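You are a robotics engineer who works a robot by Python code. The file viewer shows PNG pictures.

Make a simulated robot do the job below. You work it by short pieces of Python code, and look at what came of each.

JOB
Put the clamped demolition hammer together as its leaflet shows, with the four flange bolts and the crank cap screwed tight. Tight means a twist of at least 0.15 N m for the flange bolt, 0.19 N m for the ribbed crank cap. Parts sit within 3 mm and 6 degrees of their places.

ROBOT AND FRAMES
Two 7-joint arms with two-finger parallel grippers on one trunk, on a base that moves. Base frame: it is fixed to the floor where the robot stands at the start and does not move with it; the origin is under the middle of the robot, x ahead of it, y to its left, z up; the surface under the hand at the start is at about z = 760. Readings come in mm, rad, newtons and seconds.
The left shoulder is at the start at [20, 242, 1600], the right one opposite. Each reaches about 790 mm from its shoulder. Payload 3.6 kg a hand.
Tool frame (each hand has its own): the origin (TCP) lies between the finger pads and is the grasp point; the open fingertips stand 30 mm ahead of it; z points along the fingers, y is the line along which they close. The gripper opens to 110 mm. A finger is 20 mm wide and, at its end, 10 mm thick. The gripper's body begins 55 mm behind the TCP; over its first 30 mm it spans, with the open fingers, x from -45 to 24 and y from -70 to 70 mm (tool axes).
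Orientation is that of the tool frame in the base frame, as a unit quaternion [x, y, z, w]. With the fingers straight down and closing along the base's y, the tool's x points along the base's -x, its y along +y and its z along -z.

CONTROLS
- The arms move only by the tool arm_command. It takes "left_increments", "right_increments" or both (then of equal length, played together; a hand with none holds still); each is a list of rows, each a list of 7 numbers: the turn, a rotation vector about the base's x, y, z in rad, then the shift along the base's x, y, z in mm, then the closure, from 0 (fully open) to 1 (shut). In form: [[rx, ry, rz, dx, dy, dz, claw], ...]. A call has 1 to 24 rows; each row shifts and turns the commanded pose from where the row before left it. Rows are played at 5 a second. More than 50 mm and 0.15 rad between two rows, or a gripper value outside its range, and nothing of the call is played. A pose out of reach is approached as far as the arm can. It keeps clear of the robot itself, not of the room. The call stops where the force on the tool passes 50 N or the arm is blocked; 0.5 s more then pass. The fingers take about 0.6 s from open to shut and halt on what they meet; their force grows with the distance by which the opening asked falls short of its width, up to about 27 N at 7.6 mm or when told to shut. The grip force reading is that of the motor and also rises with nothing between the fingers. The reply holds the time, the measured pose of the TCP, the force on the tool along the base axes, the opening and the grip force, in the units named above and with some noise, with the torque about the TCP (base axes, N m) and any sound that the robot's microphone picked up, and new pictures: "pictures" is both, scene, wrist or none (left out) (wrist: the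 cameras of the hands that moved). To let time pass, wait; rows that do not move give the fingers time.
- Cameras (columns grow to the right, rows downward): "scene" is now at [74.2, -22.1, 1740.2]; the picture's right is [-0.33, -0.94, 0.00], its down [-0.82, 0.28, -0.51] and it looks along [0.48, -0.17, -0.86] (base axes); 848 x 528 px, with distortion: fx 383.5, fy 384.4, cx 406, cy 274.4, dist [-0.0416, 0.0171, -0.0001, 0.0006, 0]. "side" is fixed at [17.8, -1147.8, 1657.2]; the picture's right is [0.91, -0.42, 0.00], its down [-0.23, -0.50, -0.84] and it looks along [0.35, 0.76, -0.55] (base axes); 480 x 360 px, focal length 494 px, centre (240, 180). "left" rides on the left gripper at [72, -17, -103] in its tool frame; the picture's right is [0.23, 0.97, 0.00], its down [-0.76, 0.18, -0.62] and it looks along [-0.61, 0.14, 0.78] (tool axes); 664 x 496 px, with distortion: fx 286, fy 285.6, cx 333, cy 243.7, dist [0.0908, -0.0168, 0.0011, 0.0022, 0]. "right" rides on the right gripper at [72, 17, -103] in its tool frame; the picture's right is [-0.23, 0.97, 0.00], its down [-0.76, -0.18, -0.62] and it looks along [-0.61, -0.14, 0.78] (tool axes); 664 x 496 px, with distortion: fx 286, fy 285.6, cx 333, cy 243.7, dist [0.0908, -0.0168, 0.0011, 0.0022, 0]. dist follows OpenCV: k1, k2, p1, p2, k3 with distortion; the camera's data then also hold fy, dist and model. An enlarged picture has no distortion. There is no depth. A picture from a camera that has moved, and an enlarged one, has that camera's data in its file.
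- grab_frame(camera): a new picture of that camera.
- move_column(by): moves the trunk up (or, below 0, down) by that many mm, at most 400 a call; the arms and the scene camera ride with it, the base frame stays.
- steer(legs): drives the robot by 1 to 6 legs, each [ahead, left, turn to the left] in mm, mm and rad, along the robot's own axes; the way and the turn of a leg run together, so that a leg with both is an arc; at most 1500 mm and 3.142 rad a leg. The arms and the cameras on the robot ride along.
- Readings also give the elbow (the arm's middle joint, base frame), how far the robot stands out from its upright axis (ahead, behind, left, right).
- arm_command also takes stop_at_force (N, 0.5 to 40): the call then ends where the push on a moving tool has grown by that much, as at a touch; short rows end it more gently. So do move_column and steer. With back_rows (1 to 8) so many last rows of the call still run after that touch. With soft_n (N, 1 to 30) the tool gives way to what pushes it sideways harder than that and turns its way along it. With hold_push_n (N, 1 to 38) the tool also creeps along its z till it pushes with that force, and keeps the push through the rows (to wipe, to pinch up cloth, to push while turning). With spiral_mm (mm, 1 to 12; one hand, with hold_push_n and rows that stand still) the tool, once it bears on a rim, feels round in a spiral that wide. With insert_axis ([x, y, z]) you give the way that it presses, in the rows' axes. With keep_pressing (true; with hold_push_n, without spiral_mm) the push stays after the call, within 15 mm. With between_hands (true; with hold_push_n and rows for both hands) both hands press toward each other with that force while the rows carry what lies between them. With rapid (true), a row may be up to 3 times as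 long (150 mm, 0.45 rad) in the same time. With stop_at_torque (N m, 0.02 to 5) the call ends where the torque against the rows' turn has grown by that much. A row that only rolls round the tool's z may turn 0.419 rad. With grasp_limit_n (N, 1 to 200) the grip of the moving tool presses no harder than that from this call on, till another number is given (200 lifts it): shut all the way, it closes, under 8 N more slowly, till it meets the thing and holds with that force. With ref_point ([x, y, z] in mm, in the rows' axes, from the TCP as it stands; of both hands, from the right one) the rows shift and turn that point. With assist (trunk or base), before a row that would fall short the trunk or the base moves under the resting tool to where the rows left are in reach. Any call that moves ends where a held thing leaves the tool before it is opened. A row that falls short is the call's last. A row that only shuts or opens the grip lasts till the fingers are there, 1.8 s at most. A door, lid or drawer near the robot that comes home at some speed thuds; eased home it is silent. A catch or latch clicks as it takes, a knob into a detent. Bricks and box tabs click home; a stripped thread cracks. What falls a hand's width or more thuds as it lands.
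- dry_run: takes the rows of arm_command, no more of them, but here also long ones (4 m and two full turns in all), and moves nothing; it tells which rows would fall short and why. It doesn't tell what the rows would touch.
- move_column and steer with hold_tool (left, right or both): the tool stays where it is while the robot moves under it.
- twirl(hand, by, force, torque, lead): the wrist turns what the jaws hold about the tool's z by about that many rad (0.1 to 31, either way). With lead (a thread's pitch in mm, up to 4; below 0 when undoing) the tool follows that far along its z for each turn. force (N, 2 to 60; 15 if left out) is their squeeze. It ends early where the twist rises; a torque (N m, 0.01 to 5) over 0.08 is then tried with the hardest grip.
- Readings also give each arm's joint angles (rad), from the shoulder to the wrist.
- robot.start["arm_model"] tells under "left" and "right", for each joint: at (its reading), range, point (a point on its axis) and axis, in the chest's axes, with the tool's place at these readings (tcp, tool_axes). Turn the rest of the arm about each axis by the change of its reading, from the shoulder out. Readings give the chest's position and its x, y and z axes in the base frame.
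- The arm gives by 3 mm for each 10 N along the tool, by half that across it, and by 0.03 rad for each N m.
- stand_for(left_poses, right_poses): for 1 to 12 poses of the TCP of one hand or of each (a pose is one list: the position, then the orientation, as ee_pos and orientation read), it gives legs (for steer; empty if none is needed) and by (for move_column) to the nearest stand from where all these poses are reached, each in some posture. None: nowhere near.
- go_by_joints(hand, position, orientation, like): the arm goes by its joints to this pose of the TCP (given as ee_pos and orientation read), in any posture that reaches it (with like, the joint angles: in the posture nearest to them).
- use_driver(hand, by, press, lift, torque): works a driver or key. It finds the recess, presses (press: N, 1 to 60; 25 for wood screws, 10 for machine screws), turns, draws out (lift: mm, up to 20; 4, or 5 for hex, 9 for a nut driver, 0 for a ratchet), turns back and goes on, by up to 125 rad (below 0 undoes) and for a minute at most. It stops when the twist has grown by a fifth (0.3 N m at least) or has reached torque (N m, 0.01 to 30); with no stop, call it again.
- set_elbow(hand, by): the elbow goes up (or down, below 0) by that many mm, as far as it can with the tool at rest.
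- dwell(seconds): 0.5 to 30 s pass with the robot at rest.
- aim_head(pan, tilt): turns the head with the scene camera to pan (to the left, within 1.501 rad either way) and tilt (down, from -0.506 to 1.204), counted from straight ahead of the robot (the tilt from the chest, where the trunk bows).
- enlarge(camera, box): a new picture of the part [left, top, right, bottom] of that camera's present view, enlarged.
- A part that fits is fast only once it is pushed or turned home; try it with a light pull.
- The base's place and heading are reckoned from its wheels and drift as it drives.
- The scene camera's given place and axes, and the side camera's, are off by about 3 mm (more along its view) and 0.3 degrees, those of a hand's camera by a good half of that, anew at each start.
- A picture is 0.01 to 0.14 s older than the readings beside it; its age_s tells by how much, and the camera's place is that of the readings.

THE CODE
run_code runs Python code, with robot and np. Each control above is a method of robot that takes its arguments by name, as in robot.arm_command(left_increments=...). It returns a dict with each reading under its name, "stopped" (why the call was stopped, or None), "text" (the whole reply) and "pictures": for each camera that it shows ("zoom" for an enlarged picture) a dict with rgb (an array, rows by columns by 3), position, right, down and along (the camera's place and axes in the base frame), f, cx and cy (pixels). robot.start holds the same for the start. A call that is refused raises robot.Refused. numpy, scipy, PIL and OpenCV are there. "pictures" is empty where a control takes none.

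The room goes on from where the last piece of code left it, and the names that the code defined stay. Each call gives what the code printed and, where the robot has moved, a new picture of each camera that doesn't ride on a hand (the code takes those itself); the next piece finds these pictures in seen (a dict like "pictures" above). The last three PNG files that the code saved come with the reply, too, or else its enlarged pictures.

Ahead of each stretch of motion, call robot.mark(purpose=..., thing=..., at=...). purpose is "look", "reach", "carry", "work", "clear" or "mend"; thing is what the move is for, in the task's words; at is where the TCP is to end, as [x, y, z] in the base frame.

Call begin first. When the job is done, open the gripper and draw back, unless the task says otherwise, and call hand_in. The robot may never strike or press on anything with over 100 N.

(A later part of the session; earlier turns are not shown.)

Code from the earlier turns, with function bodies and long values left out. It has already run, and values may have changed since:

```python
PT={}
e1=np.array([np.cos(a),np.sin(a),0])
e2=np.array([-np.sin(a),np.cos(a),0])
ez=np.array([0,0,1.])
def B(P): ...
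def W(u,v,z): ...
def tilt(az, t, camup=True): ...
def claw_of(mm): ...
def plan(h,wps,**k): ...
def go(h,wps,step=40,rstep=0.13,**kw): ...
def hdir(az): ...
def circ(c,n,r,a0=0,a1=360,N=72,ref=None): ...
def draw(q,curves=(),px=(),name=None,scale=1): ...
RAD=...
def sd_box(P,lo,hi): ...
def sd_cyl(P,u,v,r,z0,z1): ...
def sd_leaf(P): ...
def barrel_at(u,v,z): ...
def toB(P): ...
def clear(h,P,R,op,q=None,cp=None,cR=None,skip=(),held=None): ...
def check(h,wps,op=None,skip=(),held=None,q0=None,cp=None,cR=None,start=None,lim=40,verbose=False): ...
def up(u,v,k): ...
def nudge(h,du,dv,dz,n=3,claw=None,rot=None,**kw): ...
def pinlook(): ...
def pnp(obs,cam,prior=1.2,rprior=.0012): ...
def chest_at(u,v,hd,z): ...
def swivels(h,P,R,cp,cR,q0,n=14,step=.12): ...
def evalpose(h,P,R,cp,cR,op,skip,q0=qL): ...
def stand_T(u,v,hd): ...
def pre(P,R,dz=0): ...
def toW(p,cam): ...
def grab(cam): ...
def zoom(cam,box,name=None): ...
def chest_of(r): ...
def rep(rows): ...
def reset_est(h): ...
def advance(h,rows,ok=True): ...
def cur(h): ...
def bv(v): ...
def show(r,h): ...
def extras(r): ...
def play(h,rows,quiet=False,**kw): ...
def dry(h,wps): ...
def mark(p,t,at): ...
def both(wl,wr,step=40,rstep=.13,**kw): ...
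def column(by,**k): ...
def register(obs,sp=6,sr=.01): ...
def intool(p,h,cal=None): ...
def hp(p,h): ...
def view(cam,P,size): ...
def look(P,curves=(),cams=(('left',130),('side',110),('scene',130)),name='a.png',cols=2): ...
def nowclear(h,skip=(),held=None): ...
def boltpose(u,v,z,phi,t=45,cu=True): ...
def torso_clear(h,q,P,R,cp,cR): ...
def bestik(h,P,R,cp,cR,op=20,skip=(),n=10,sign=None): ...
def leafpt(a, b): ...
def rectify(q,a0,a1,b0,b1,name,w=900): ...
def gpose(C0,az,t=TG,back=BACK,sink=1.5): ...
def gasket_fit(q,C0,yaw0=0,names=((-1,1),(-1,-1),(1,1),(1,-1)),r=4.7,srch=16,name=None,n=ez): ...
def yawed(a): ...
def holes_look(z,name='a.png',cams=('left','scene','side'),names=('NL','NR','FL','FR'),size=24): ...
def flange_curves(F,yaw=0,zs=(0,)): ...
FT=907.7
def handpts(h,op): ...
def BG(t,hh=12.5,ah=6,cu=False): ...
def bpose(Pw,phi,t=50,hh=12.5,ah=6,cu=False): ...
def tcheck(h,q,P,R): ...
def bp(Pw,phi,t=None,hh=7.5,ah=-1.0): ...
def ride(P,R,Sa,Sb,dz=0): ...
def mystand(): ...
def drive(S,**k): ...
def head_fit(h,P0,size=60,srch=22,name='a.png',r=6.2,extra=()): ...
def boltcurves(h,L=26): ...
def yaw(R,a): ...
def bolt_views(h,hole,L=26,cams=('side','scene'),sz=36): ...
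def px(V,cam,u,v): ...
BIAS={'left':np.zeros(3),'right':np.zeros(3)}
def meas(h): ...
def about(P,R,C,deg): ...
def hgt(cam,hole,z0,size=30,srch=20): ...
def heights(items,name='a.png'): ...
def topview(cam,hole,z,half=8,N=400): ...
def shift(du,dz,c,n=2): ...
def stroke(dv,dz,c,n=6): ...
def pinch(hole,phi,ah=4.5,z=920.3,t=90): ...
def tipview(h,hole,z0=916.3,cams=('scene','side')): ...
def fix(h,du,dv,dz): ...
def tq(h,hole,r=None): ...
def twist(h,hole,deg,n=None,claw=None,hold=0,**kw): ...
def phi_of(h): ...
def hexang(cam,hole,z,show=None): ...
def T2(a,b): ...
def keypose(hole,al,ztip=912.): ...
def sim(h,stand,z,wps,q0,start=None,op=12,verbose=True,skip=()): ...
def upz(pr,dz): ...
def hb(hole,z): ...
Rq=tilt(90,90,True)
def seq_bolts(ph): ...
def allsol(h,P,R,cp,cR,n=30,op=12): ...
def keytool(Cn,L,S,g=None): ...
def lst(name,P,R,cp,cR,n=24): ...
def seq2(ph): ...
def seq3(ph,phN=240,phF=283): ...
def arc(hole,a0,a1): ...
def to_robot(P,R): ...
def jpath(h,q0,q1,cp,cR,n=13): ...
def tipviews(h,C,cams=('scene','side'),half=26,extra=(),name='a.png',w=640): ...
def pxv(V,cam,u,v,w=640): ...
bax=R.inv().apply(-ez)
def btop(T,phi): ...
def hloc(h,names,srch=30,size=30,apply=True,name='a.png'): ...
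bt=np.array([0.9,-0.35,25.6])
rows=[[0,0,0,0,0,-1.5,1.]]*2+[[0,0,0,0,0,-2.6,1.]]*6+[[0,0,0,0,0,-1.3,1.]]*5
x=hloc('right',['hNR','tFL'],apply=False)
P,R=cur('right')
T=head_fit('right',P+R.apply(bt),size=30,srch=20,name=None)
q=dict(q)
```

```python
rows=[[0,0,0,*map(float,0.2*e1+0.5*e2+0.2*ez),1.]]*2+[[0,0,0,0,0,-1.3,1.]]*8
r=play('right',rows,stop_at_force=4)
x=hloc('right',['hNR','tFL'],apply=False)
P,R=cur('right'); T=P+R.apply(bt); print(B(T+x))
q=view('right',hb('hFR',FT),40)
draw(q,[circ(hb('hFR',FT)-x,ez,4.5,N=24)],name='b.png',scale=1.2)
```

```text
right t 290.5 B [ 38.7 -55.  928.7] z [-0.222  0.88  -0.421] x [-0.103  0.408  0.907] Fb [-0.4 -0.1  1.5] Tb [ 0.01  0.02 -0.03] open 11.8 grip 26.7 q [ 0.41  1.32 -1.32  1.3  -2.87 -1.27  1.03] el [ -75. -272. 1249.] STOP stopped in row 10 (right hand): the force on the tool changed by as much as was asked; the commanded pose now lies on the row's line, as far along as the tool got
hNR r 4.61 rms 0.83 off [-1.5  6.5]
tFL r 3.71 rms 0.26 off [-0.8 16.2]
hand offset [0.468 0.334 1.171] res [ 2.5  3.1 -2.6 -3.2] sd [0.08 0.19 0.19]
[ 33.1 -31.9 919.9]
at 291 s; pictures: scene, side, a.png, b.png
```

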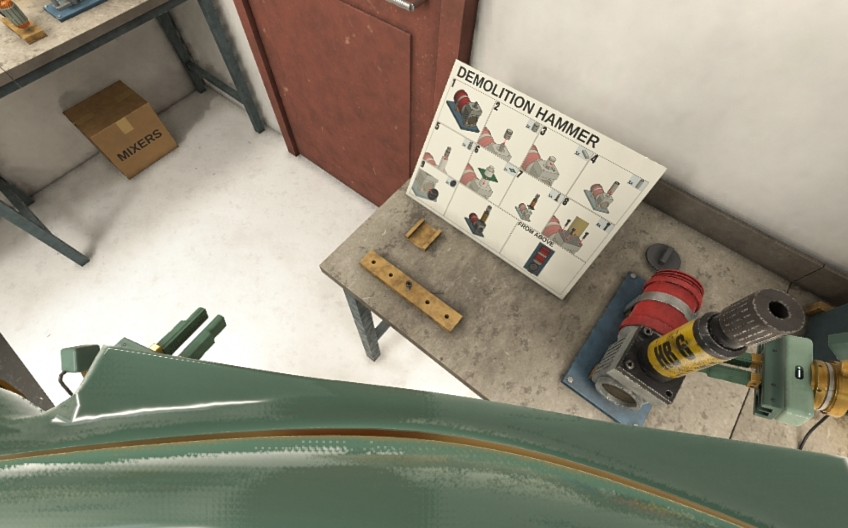

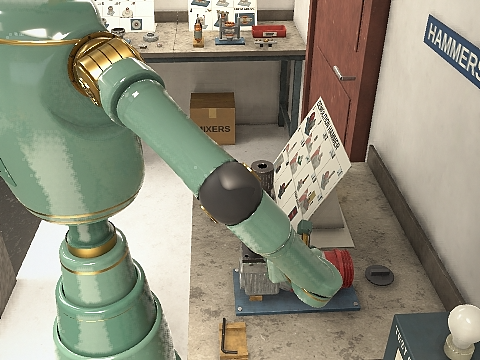

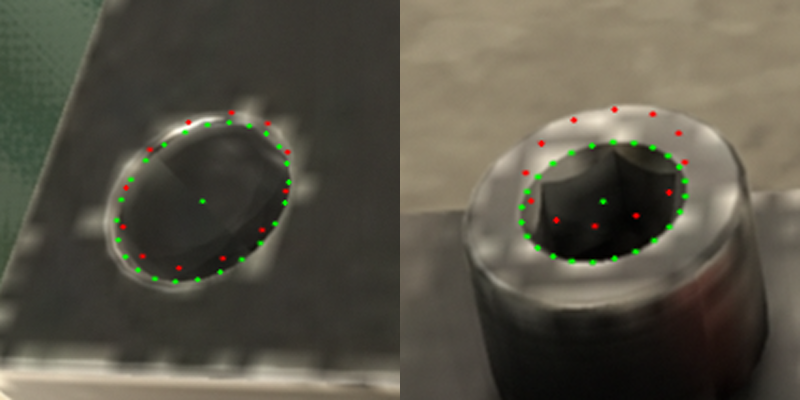

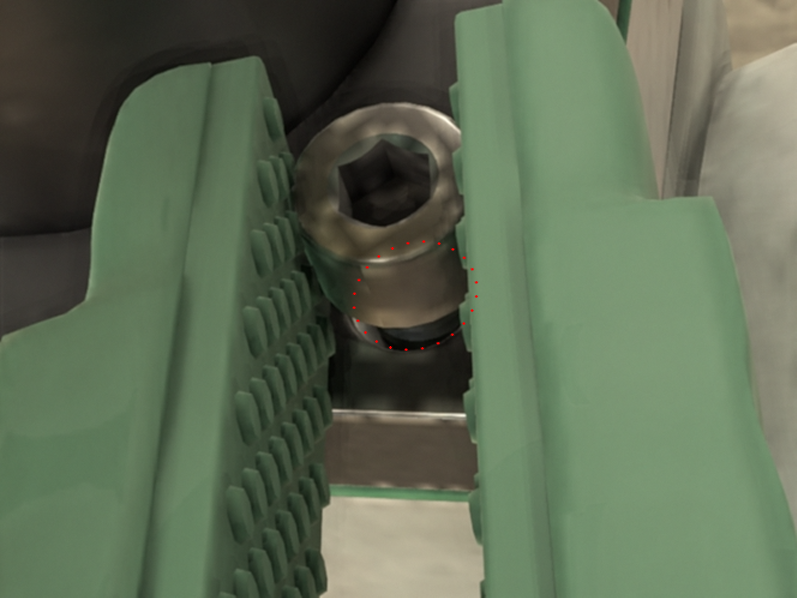

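```python
P,R=cur('right'); zt=R.as_matrix()[:,2]
mark('clear','flange bolt',P-25*zt)
r=play('right',[[0,0,0,0,0,0,claw_of(17)]],quiet=True)
Pg,Rg=bp(PT['b2']-4*ez,243); zg=Rg.as_matrix()[:,2]
wps=[(P-24*zt,R,claw_of(17),2),(*btop(W(0,-72,940),276),claw_of(22)),(*btop(W(-88,-48,935),248),claw_of(22)),(*btop(W(-110,120,885),238),claw_of(22)),(Pg-60*zg+8*ez,Rg,claw_of(22)),(Pg-16*zg,Rg,claw_of(22),2)]
check('right',wps); rows=plan('right',wps,step=36,rstep=.12); t=robot.dry_run(right_increments=rep(rows[:24]))['text']; print(len(rows),t)
if 'every' in t:
    mark('reach','flange bolt',Pg)
    BIAS['right']=-1.25*e1-0.12*e2-1.6*ez
    r=play('right',rows)
    T=head_fit('right',PT['b2'],srch=30,name='b.png'); print(B(PT['b2']))
    V=tipviews('right',PT['b2']-8*zg,extra=[circ(PT['b2'],ez,6.3,N=16)])
```

```text
ik err 0.001 q [ 0.46  0.22 -1.54  1.22 -0.81 -0.77 -1.1 ]
   ('fing', 'barrel') (4.3, [41.0, -65.0, 934.0])
   ('fing', 'bolts') (5.7, [-112.0, 378.0, 815.0])
   ('fing', 'house') (18.9, [41.0, -65.0, 934.0])
   ('fing', 'rack') (19.7, [-112.0, 378.0, 815.0])
   ('body', 'rack') (25.8, [-112.0, 378.0, 815.0])
   ('fing', 'table') (34.2, [-112.0, 378.0, 815.0])
   ('fing', 'motor') (37.9, [41.0, -65.0, 934.0])
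   ('body', 'barrel') (38.6, [-111.0, 28.0, 916.0])
23 every row is in reach
right t 296.1 B [-111.4  377.9  817.1] z [ 0.412  0.808 -0.422] x [0.191 0.376 0.907] Fb [-0.8  0.7  1. ] Tb [0.   0.   0.01] open 21.7 grip 0.0 q [ 0.41  0.22 -1.46  1.23 -0.85 -0.72 -1.17] el [-150.  -14. 1052.] 
head top [-95.7 409.8 798.4] scale 1.006 rms 0.85 in tool [-1.9 -0.6 40.1]
[-95.7 410.1 798.4]
at 296 s; pictures: scene, side, b.png, a.png
```

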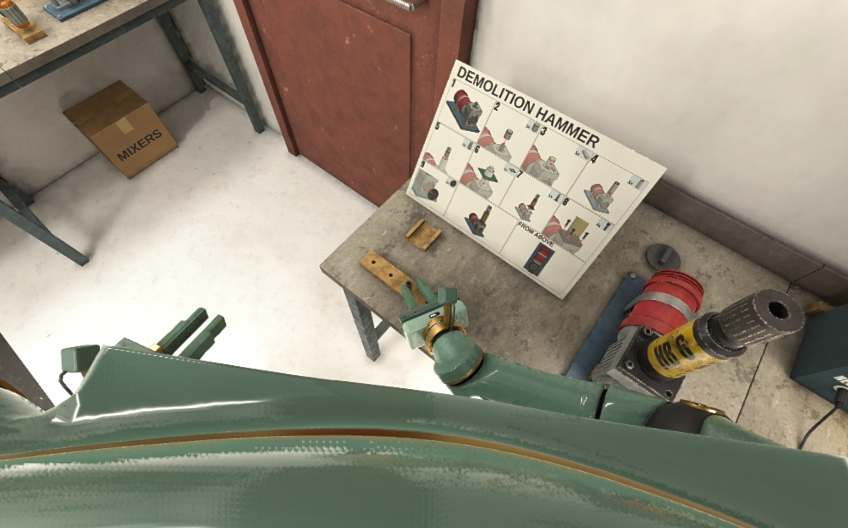

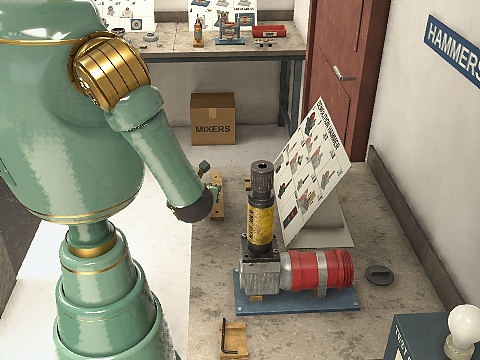

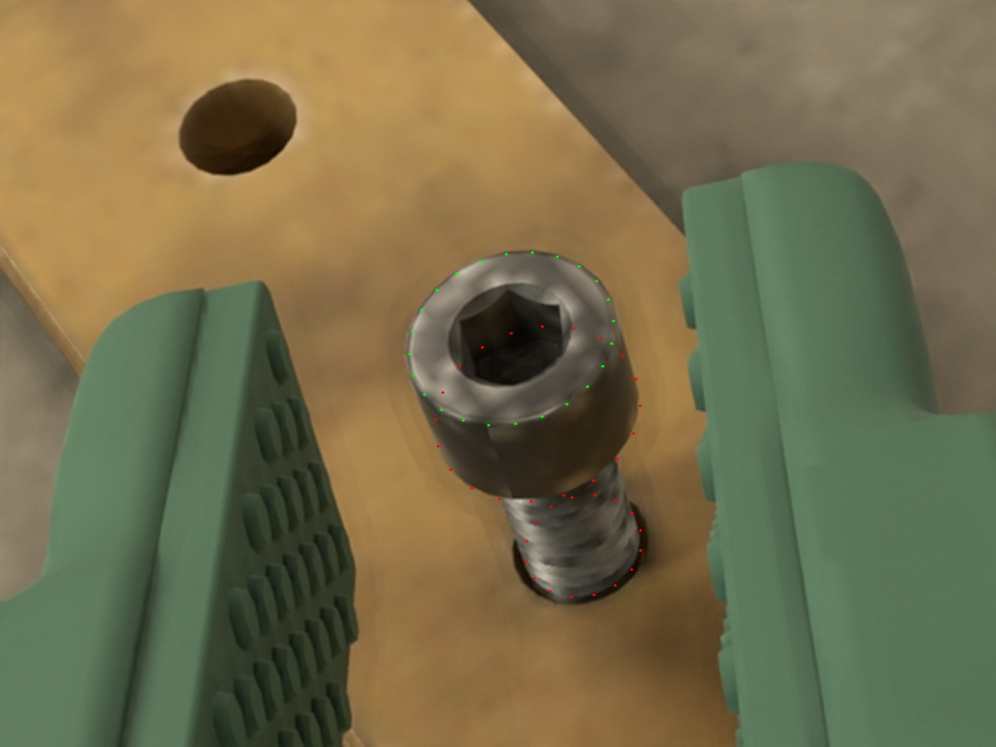

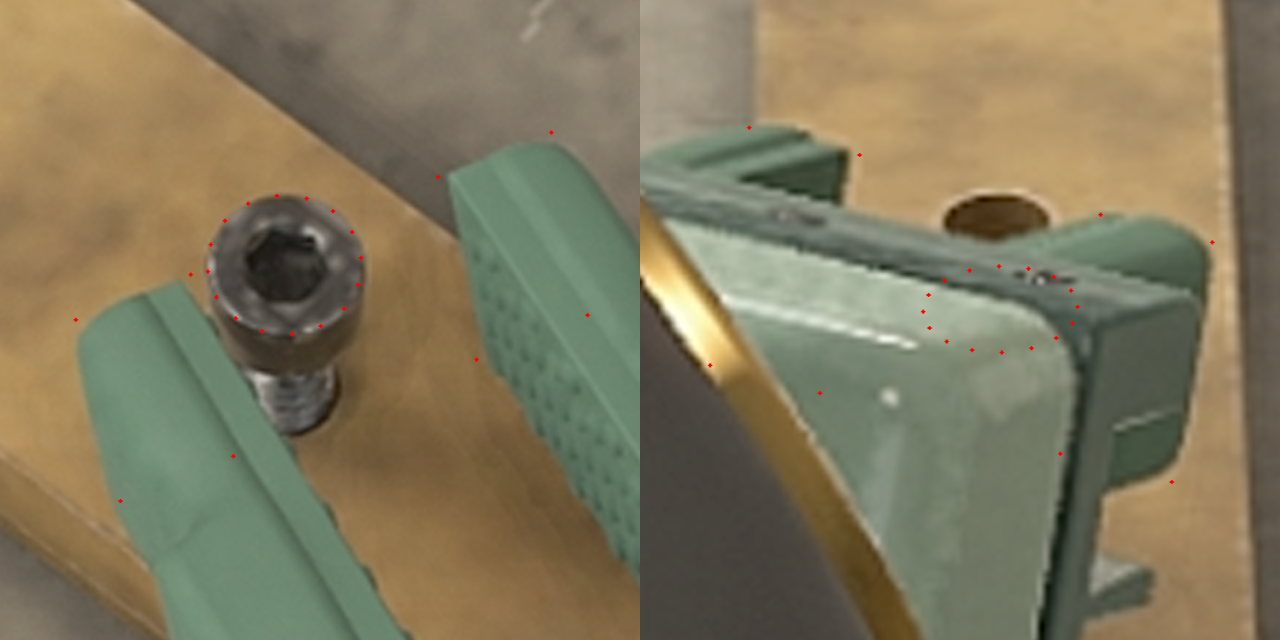

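```python
P,R=cur('right'); d=R.apply([-2.8,-0.3,15.1])
mark('reach','flange bolt',P+d)
r=go('right',[(P+d,R,claw_of(21),3)],step=7,)
r=play('right',[[0,0,0,0,0,0,1.0]],grasp_limit_n=200)
P,R=cur('right'); bt=R.inv().apply(PT['b2']-P); print('bt by place',bt); T=head_fit('right',PT['b2'],size=40,srch=30,name=None); bt=R.inv().apply(T-P); bax=R.inv().apply(-ez)
PHN=238
wps=[(P+34*ez,R,1.,3),(*btop(W(-105,130,900),238),1.),(*btop(W(-85,-25,950),PHN),1.),(*btop(hb('hNR',948)+14*hdir(PHN),PHN),1.,2),(*btop(hb('hNR',946.5),PHN),1.,2)]
check('right',wps,op=12,held=np.array([bt+36*bax])); rows=plan('right',wps,step=36,rstep=.12); t=robot.dry_run(right_increments=rep(rows[:24]))['text']; print(len(rows),t)
if 'every' in t and r['right_opening']>9:
    mark('carry','flange bolt',btop(hb('hNR',921.5),PHN)[0]); BIAS['right']=-0.9*e1+0.2*e2-1.0*ez
    r=play('right',rows)
    PT['tFR']=hb('hFR',921.6); RAD['tFR']=3.6
    g=hp(grab('right'),'right'); draw(g,[PT[n] for n in('hNR','tNL','tFL','tFR','boltL','boltR')],name='b.png',scale=1.5)
    P,R=cur('right'); T=P+R.apply(bt)
    V=tipviews('right',T-18*ez,half=30,extra=[circ(T,ez,6.3,N=16),circ(T+35.5*R.apply(bax),ez,3.8,N=10),circ(PT['hNR'],ez,4.5,N=16)])
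```

```text
right t 297.2 B [-106.   388.5  807.5] z [ 0.412  0.808 -0.422] x [0.19  0.376 0.907] Fb [ 0.4  0.1 -1. ] Tb [ 0.01 -0.04  0.  ] open 21.7 grip 0.0 q [ 0.43  0.17 -1.46  1.13 -0.91 -0.69 -1.11] el [-155.    1. 1053.] 
right t 297.8 B [-106.   388.2  807.2] z [ 0.413  0.808 -0.421] x [0.19  0.376 0.907] Fb [0.1 1.  1. ] Tb [-0.04 -0.04 -0.03] open 11.6 grip 26.8 q [ 0.43  0.17 -1.46  1.13 -0.91 -0.69 -1.11] el [-155.    1. 1053.] 
bt by place [ 2.228 -0.795 25.62 ]
head top [-95.3 409.4 798.4] scale 1.006 rms 1.01 in tool [ 2.  -0.2 25.2]
ik err 0.000 q [-0.01  1.53 -1.41  2.02 -1.47 -1.03 -0.24]
   ('held', 'bolts') (-5.8, [-106.0, 388.0, 830.0])
   ('fing', 'bolts') (-0.7, [-106.0, 388.0, 818.0])
   ('held', 'rack') (-0.2, [-106.0, 388.0, 818.0])
   ('held', 'barrel') (2.8, [-45.0, -53.0, 955.0])
   ('fing', 'barrel') (8.9, [-45.0, -53.0, 955.0])
   ('held', 'table') (14.3, [-106.0, 388.0, 818.0])
   ('held', 'house') (17.5, [-45.0, -53.0, 955.0])
   ('fing', 'rack') (22.8, [-106.0, 388.0, 818.0])
21 every row is in reach
right t 302.3 B [-44.8 -52.4 956. ] z [ 0.48   0.768 -0.424] x [0.225 0.36  0.906] Fb [-0.5  0.2  0.5] Tb [ 0.01  0.02 -0.02] open 11.6 grip 26.8 q [-0.02  1.55 -1.4   2.04 -1.46 -1.02 -0.25] el [-102. -307. 1305.]
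at 302 s; pictures: scene, side, b.png, a.png
```

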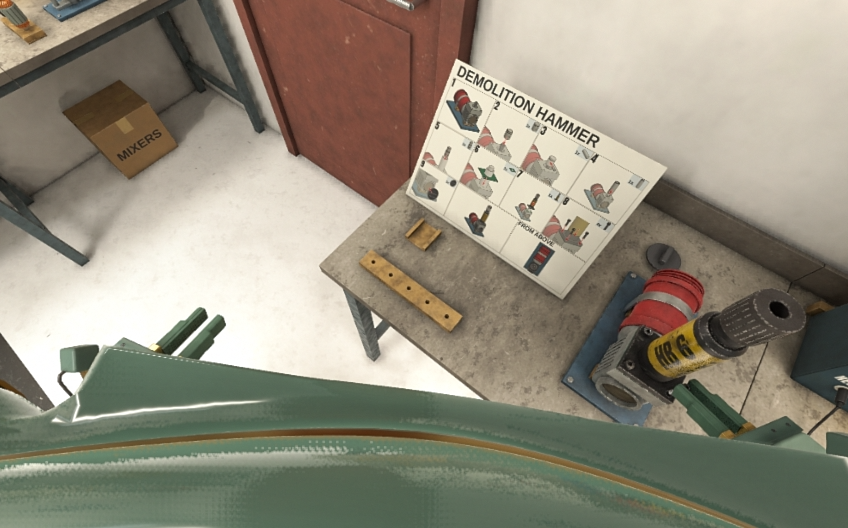

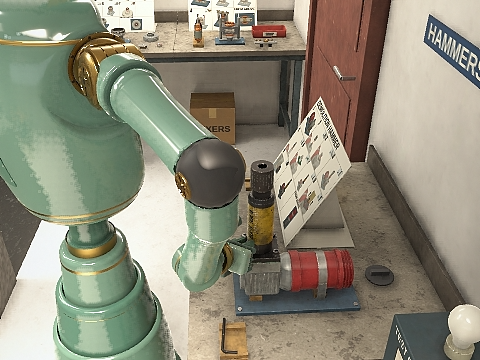

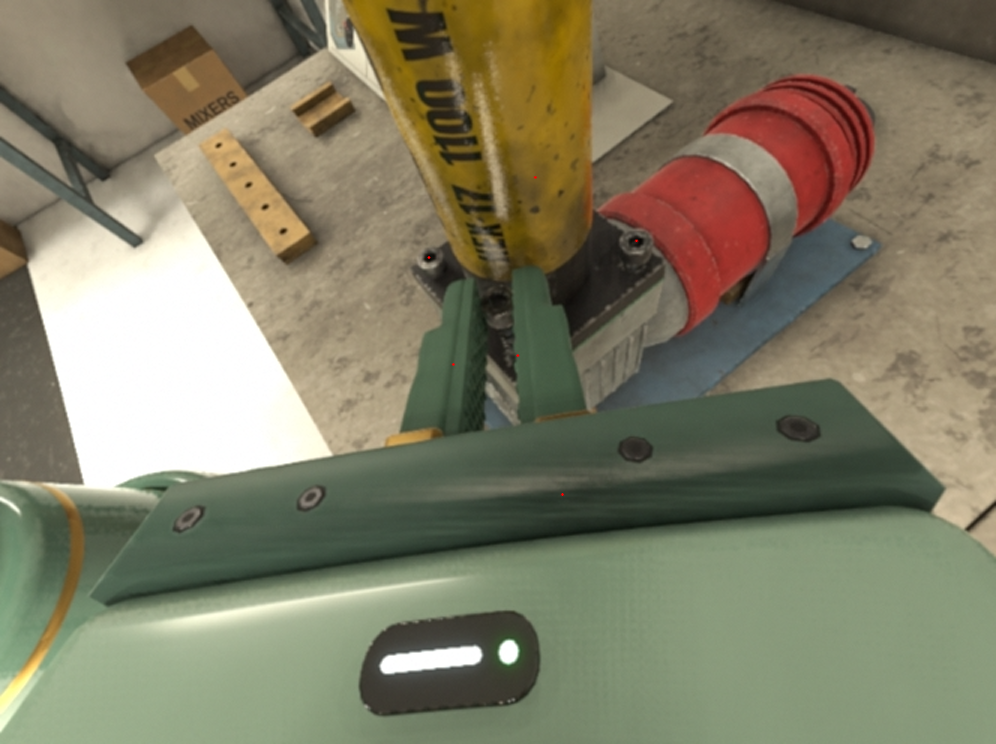

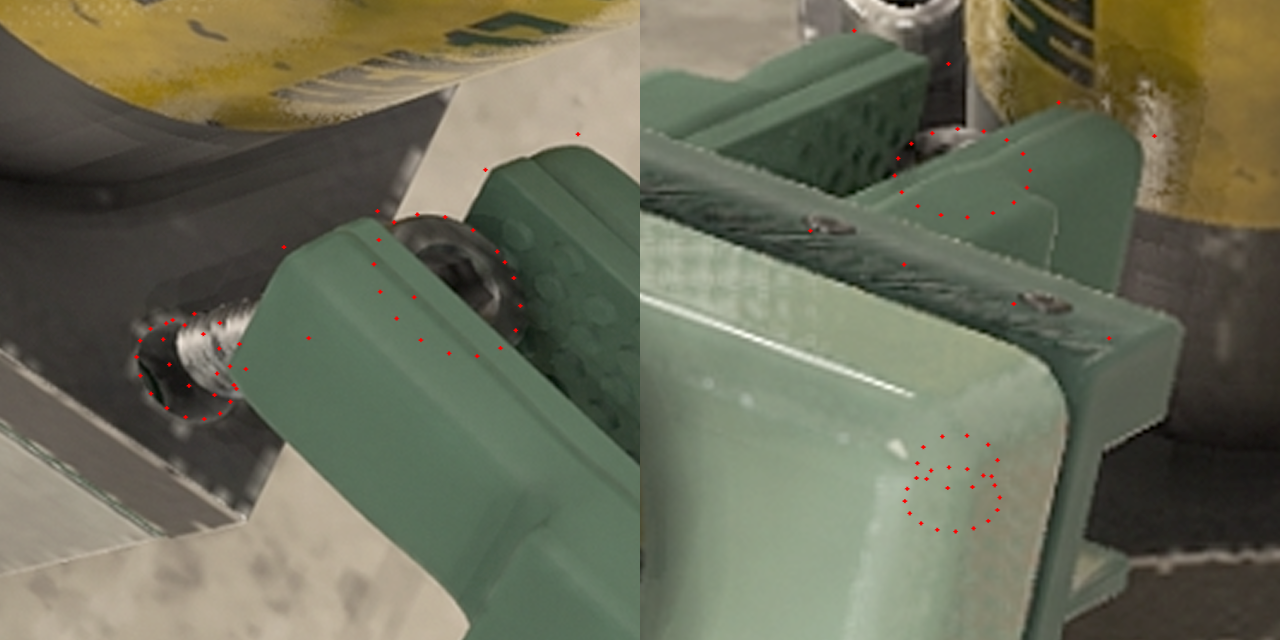

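```python
x=hloc('right',['tNL','tFR'],apply=True,name='c.png')
P,R=cur('right'); T=P+R.apply(bt); print(B(T), B(T+35.5*R.apply(bax)))
V=tipviews('right',hb('hNR',FT+2),cams=('scene','right'),half=11,extra=[circ(T+35.5*R.apply(bax),ez,3.6,N=20),circ(PT['hNR'],ez,4.5,N=32)])
```

```text
tNL r 3.71 rms 0.33 off [5.1 0.4]
tFR r 3.29 rms 1.51 off [2.3 5.2]
hand offset [-0.382 -0.018  0.799] res [ 0.1  2.2 -0.1 -1.9] sd [0.18 0.14 0.24]
BIAS [-1.555 -0.215 -0.518]
[-32.8 -32.3 948. ] [-32.9 -32.4 912.5]
at 302 s; pictures: c.png, a.png
```

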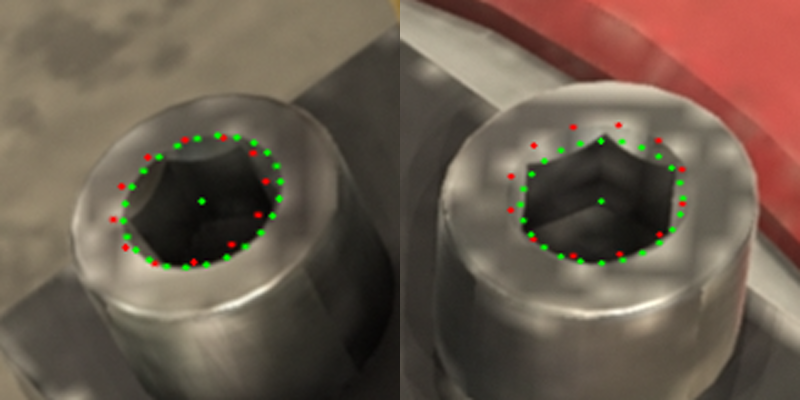

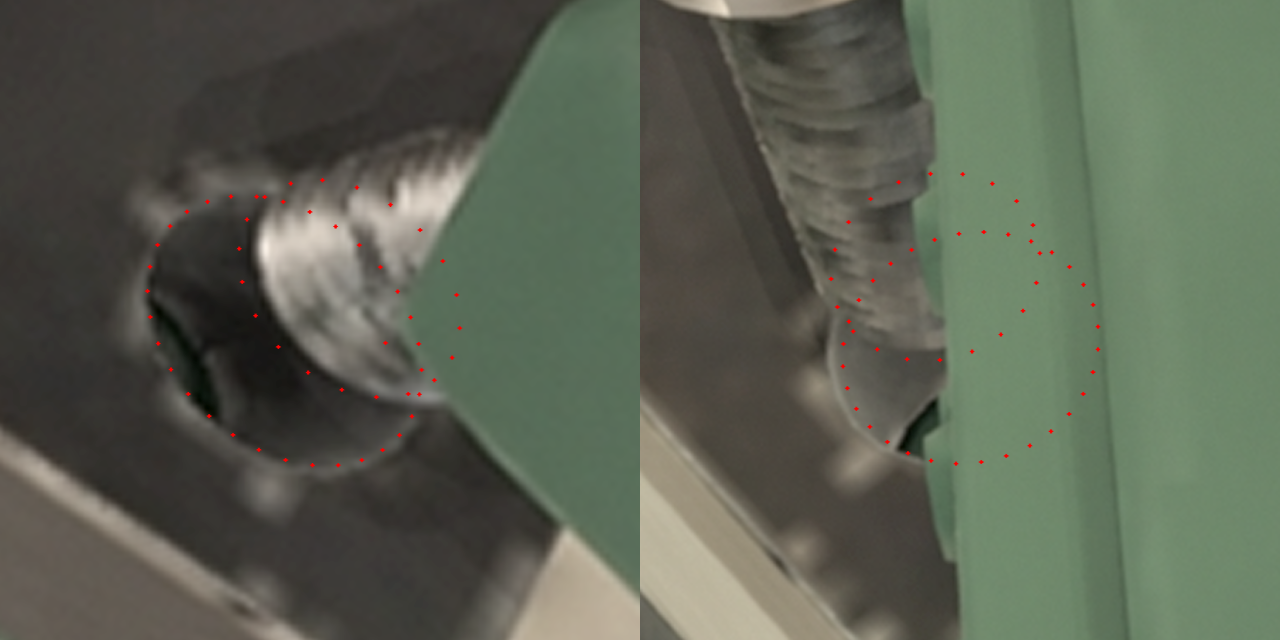

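```python
rows=[[0,0,0,*map(float,0.05*e1-0.1*e2-2.0*ez),1.]]*2+[[0,0,0,0,0,-1.5,1.]]*2+[[0,0,0,0,0,-2.6,1.]]*6+[[0,0,0,0,0,-1.3,1.]]*6
r=play('right',rows,stop_at_force=4)
x=hloc('right',['tNL','tFR'],apply=True,name='c.png')
P,R=cur('right'); T=P+R.apply(bt); print(B(T))
V=tipviews('right',hb('hNR',FT+6),cams=('scene','right'),half=14,extra=[circ(T,ez,6.3,N=20),circ(PT['hNR'],ez,4.5,N=32)])
```

```text
right t 305.7 B [-45.4 -53.8 930.3] z [ 0.481  0.767 -0.425] x [0.223 0.361 0.905] Fb [0.3 0.1 2.1] Tb [ 0.07 -0.02  0.03] open 11.6 grip 27.2 q [-0.02  1.47 -1.4   1.94 -1.49 -1.02 -0.22] el [-105. -304. 1280.] STOP stopped in row 15 (right hand): the force on the tool changed by as much as was asked; the commanded pose now lies on the row's line, as far along as the tool got
tNL r 3.74 rms 0.29 off [4.  2.6]
tFR r 3.35 rms 0.88 off [4.2 7. ]
hand offset [-0.068  0.419  0.366] res [ 0.2  1.9 -0.2 -1.6] sd [0.16 0.12 0.18]
BIAS [-1.623  0.204 -0.152]
[-33.  -33.2 921.8]
at 306 s; pictures: scene, side, c.png, a.png
```

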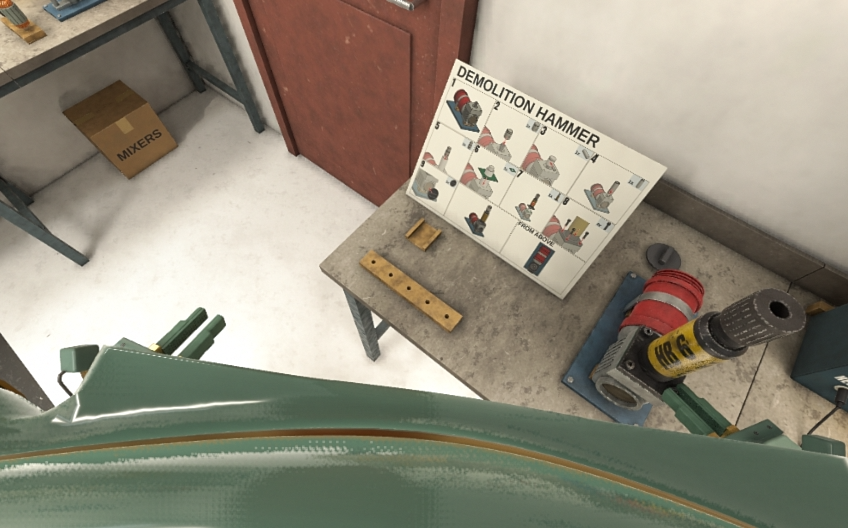

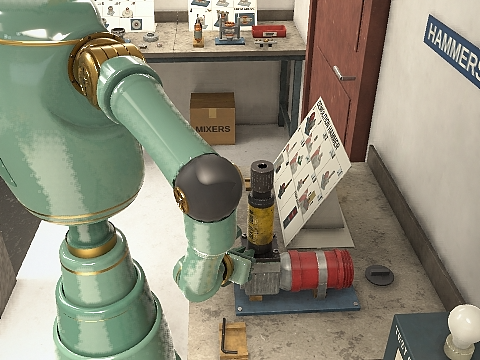

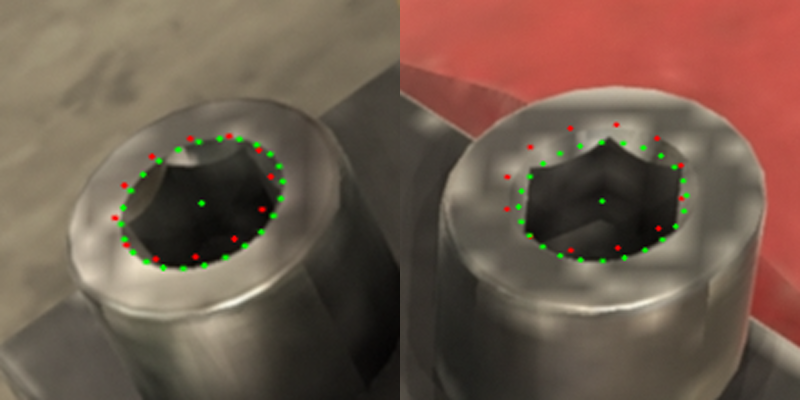

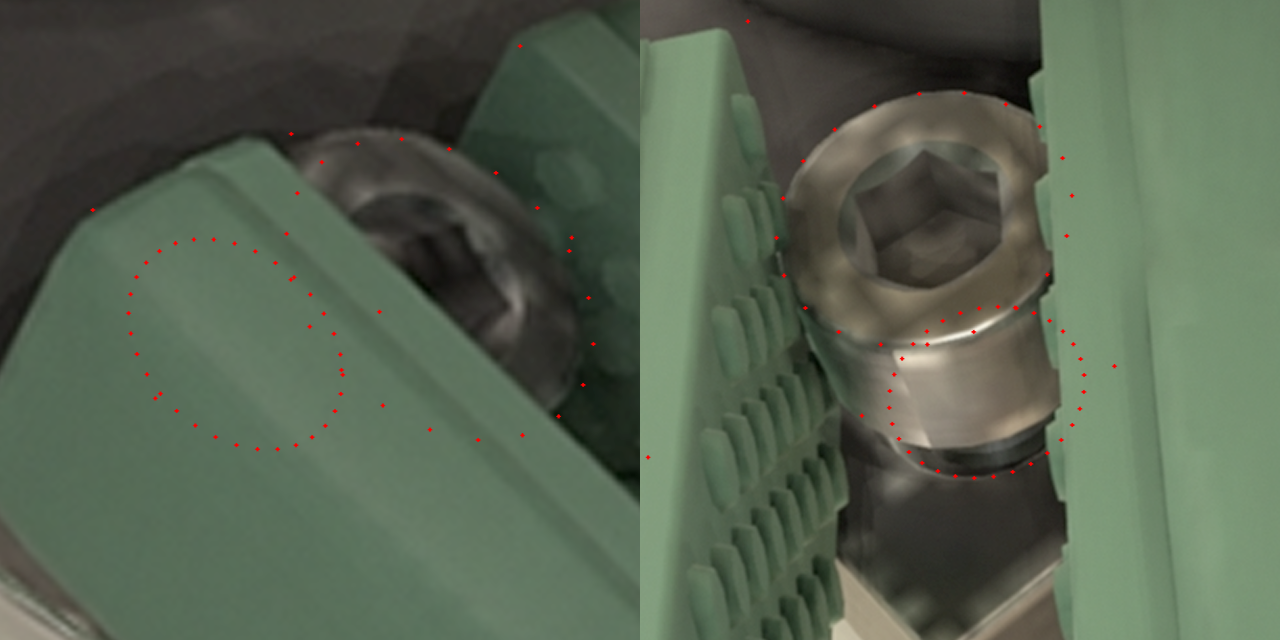

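```python
P,R=cur('right'); zt=R.as_matrix()[:,2]
wps=[(P-22*zt,R,claw_of(18),2),(W(-25,-90,932),tilt(75,78),claw_of(55)),(W(0,-80,923.5),Rq,claw_of(88))]
check('right',wps+[(W(0,-9,921),Rq,claw_of(86))]); rows=plan('right',wps,step=25,rstep=.11); t=robot.dry_run(right_increments=rep(rows))['text']; print(t)
if 'every' in t:
    mark('reach','flange bolt',W(0,-59,922))
    r=play('right',[[0,0,0,0,0,0,claw_of(17)]]+rows)
    PT['tNR']=hb('hNR',921.6); RAD['tNR']=3.6
    x=hloc('right',['tNR','tFR'],apply=True,name='c.png'); print(B(cur('right')[0]))
    heights([('right','hNR',921.6),('right','hFR',921.6),('scene','hNR',921.6)])
```

```text
ik err 0.001 q [ 0.25  1.13 -1.36  1.24 -2.27 -1.52  0.74]
   ('fing', 'barrel') (1.8, [-0.0, -9.0, 921.0])
   ('fing', 'house') (13.6, [-0.0, -9.0, 921.0])
   ('body', 'barrel') (21.0, [-0.0, -9.0, 921.0])
   ('body', 'house') (21.4, [-0.0, -9.0, 921.0])
   ('fing', 'motor') (27.0, [-0.0, -9.0, 921.0])
   ('body', 'motor') (29.5, [-0.0, -9.0, 921.0])
every row is in reach
right t 308.5 B [ -0.5 -79.8 924. ] z [-0.001  1.    -0.   ] x [0.002 0.    1.   ] Fb [0.7 0.5 0.9] Tb [-0.    0.01 -0.03] open 87.8 grip 0.1 q [ 0.16  1.17 -1.34  1.08 -2.16 -1.8   0.89] el [-102. -265. 1196.] 
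tNR r 3.7 rms 0.51 off [  6.1 -11.3]
tFR r 3.7 rms 0.87 off [  6.1 -15. ]
hand offset [-0.741 -0.684 -0.794] res [-0.3 -1.5  0.3  1.4] sd [0.1  0.28 0.15]
BIAS [-1.383 -1.01  -1.951]
[ -1.2 -80.4 923.2]
right hNR z 921.2 off 0.2
right hFR z 921.8 off 0.0
scene hNR z 921.0 off 0.8
at 308 s; pictures: scene, side, c.png, a.png
```

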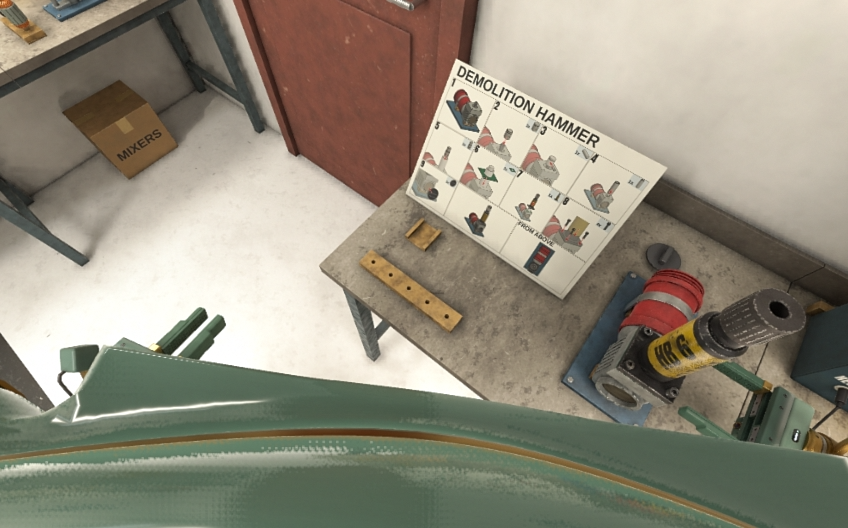

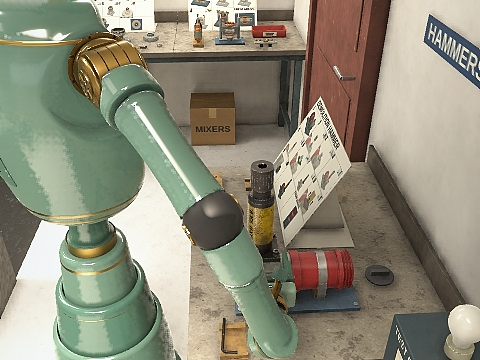

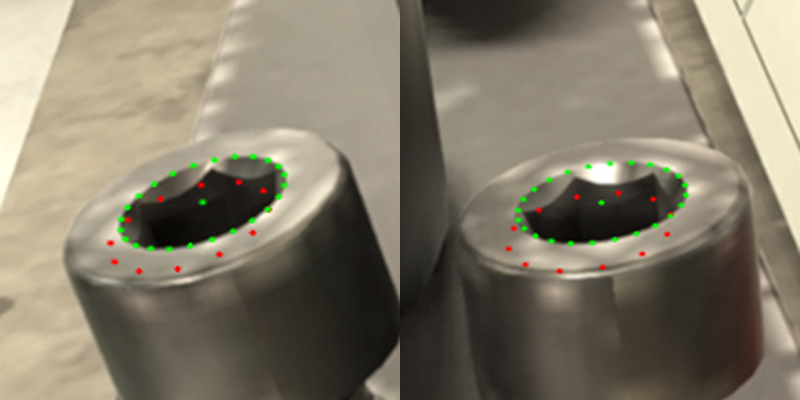

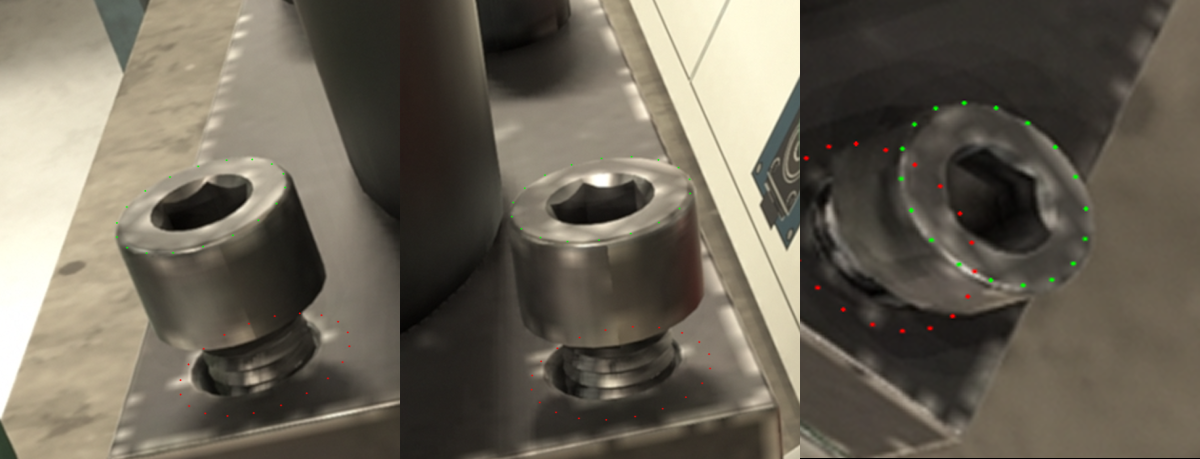

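```python
mark('work','flange bolt',W(0,-59,921))
c=claw_of(80)
rows=plan('right',[(W(0,-59,921.7),Rq,claw_of(84))],step=10)+shift(5.5,0,c)+stroke(50,-1.1,c)
r=play('right',rows)
r=play('right',shift(-11,1.1,c)+stroke(-50,-1.1,c))
heights([('right','hNR',920.4),('right','hFR',920.4),('scene','hNR',920.4)])
```

```text
right t 311.3 B [  4.7  -9.1 920.3] z [-0.002  1.     0.001] x [ 0.001 -0.001  1.   ] Fb [-11.1  -1.2  -3.5] Tb [ 0.06 -0.03 -0.19] open 81.9 grip 5.2 q [ 0.25  1.13 -1.36  1.23 -2.27 -1.54  0.76] el [ -94. -254. 1187.] 
est off by [ 5.57  -0.283  0.076]
right t 313.3 B [ -1.  -57.4 920.4] z [0.002 1.    0.004] x [-0.004 -0.004  1.   ] Fb [6.3 2.9 1.1] Tb [ 0.04 -0.06 -0.08] open 80.9 grip 2.7 q [ 0.18  1.16 -1.35  1.13 -2.19 -1.72  0.83] el [-100. -262. 1189.] 
right hNR z 919.5 off 0.1
right hFR z 919.9 off 0.0
scene hNR z 919.3 off 0.7
at 313 s; pictures: scene, side, a.png
```

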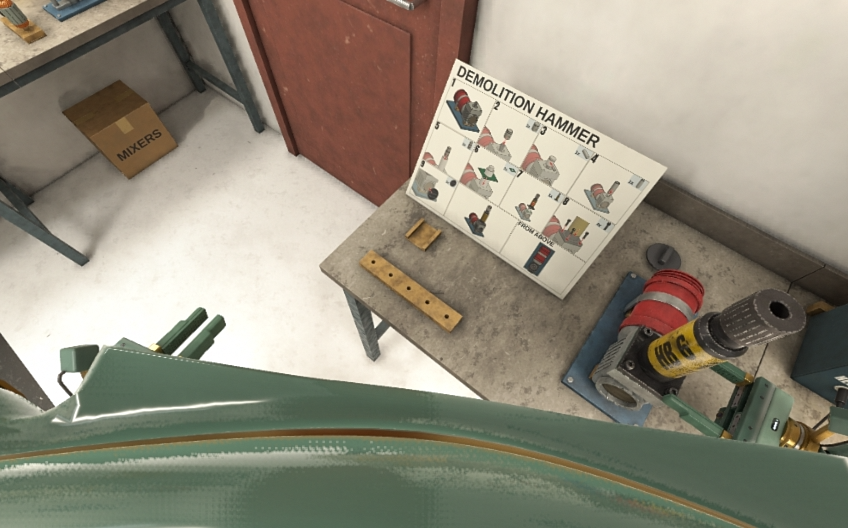

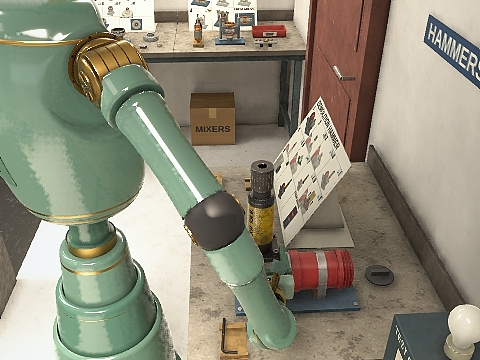

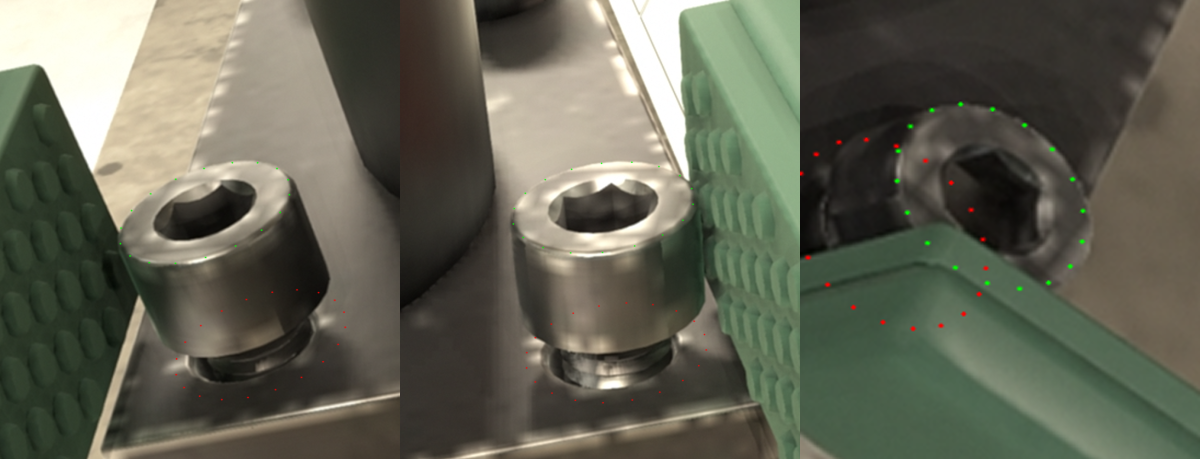

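```python
r=play('right',shift(10.5,1.1,c)+stroke(50,-1.1,c)+shift(-11.5,1.1,c)+stroke(-50,-1.1,c)+shift(11.5,1.1,c)+stroke(50,-1.1,c))
r=play('right',shift(-11.5,1.1,c)+stroke(-50,-1.1,c))
heights([('right','hNR',917),('right','hFR',917),('scene','hNR',917)])
```

```text
est off by [-8.017  1.419 -0.699]
right t 318.6 B [  1.5  -9.  919.7] z [-0.001  1.    -0.   ] x [0.005 0.    1.   ] Fb [-10.7  -0.6  -1.3] Tb [ 0.02  0.05 -0.26] open 81.7 grip 5.4 q [ 0.25  1.13 -1.36  1.24 -2.27 -1.52  0.76] el [ -92. -252. 1186.] 
est off by [ 7.447 -2.69   0.78 ]
right t 320.6 B [ -2.1 -58.7 920.5] z [0.005 1.    0.005] x [-0.004 -0.005  1.   ] Fb [8.5 1.4 1.6] Tb [ 0.08 -0.14 -0.1 ] open 81.2 grip 3.7 q [ 0.18  1.16 -1.34  1.14 -2.19 -1.71  0.82] el [-101. -264. 1194.] 
right hNR z 915.3 off 1.0
right hFR z 915.5 off 0.4
scene hNR z 916.7 off 0.5
at 321 s; pictures: scene, side, a.png
```

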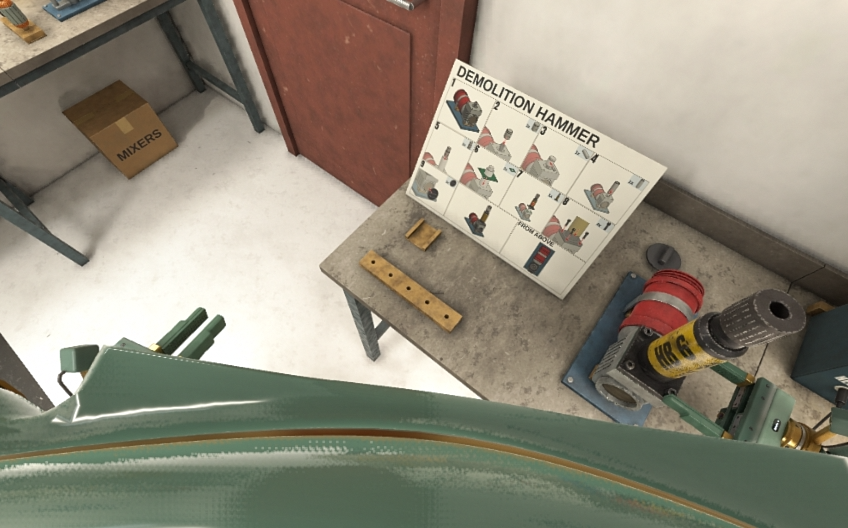

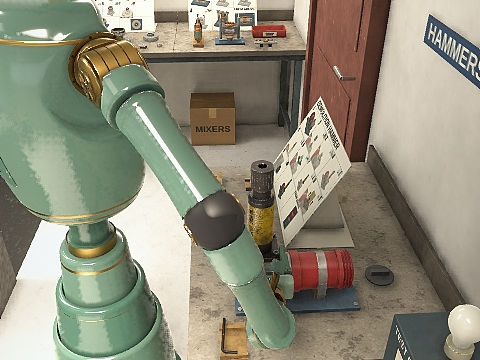

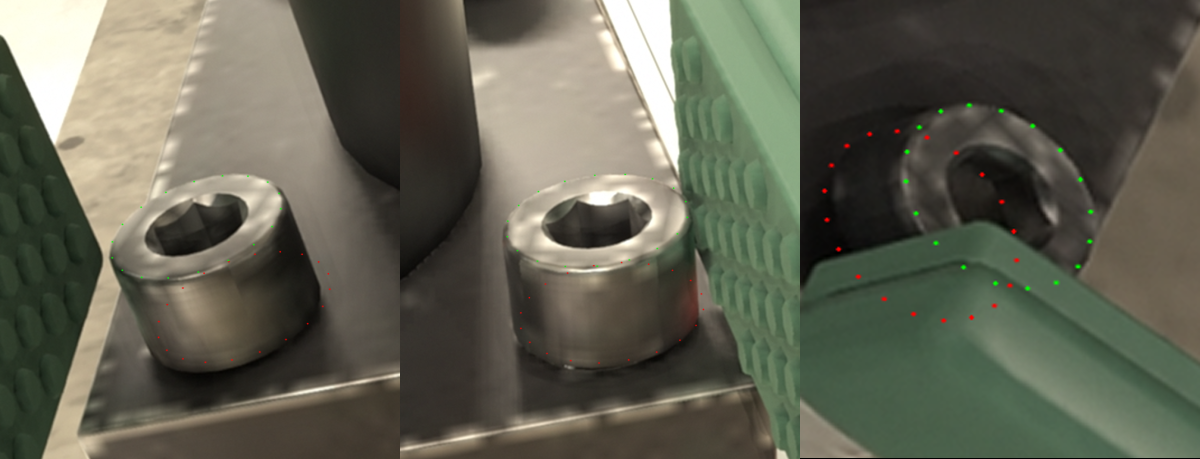

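```python
r=play('right',shift(13.5,0.8,c)+stroke(50,-0.8,c))
r=play('right',shift(-16.5,0.8,c)+stroke(-50,-0.8,c))
heights([('right','hNR',916.3),('right','hFR',916.3),('scene','hNR',916.3)])
```

```text
est off by [-10.635  -0.353  -2.231]
right t 322.7 B [  1.7 -13.  918.3] z [-0.009  1.    -0.   ] x [0.005 0.    1.   ] Fb [-14.2  -6.6   0.1] Tb [-0.07  0.13 -0.04] open 82.4 grip 6.7 q [ 0.25  1.13 -1.35  1.22 -2.27 -1.54  0.78] el [ -94. -253. 1187.] 
est off by [13.23  -0.399  2.264]
right t 324.6 B [ -2.4 -58.5 920.5] z [0.007 1.    0.003] x [-0.003 -0.003  1.   ] Fb [11.4  3.6  0.3] Tb [ 0.03 -0.1  -0.12] open 82.1 grip 5.7 q [ 0.17  1.17 -1.34  1.16 -2.19 -1.7   0.82] el [-104. -263. 1196.] 
right hNR z 914.4 off 0.8
right hFR z 914.5 off 0.0
scene hNR z 916.4 off 0.5
at 325 s; pictures: scene, side, a.png
```

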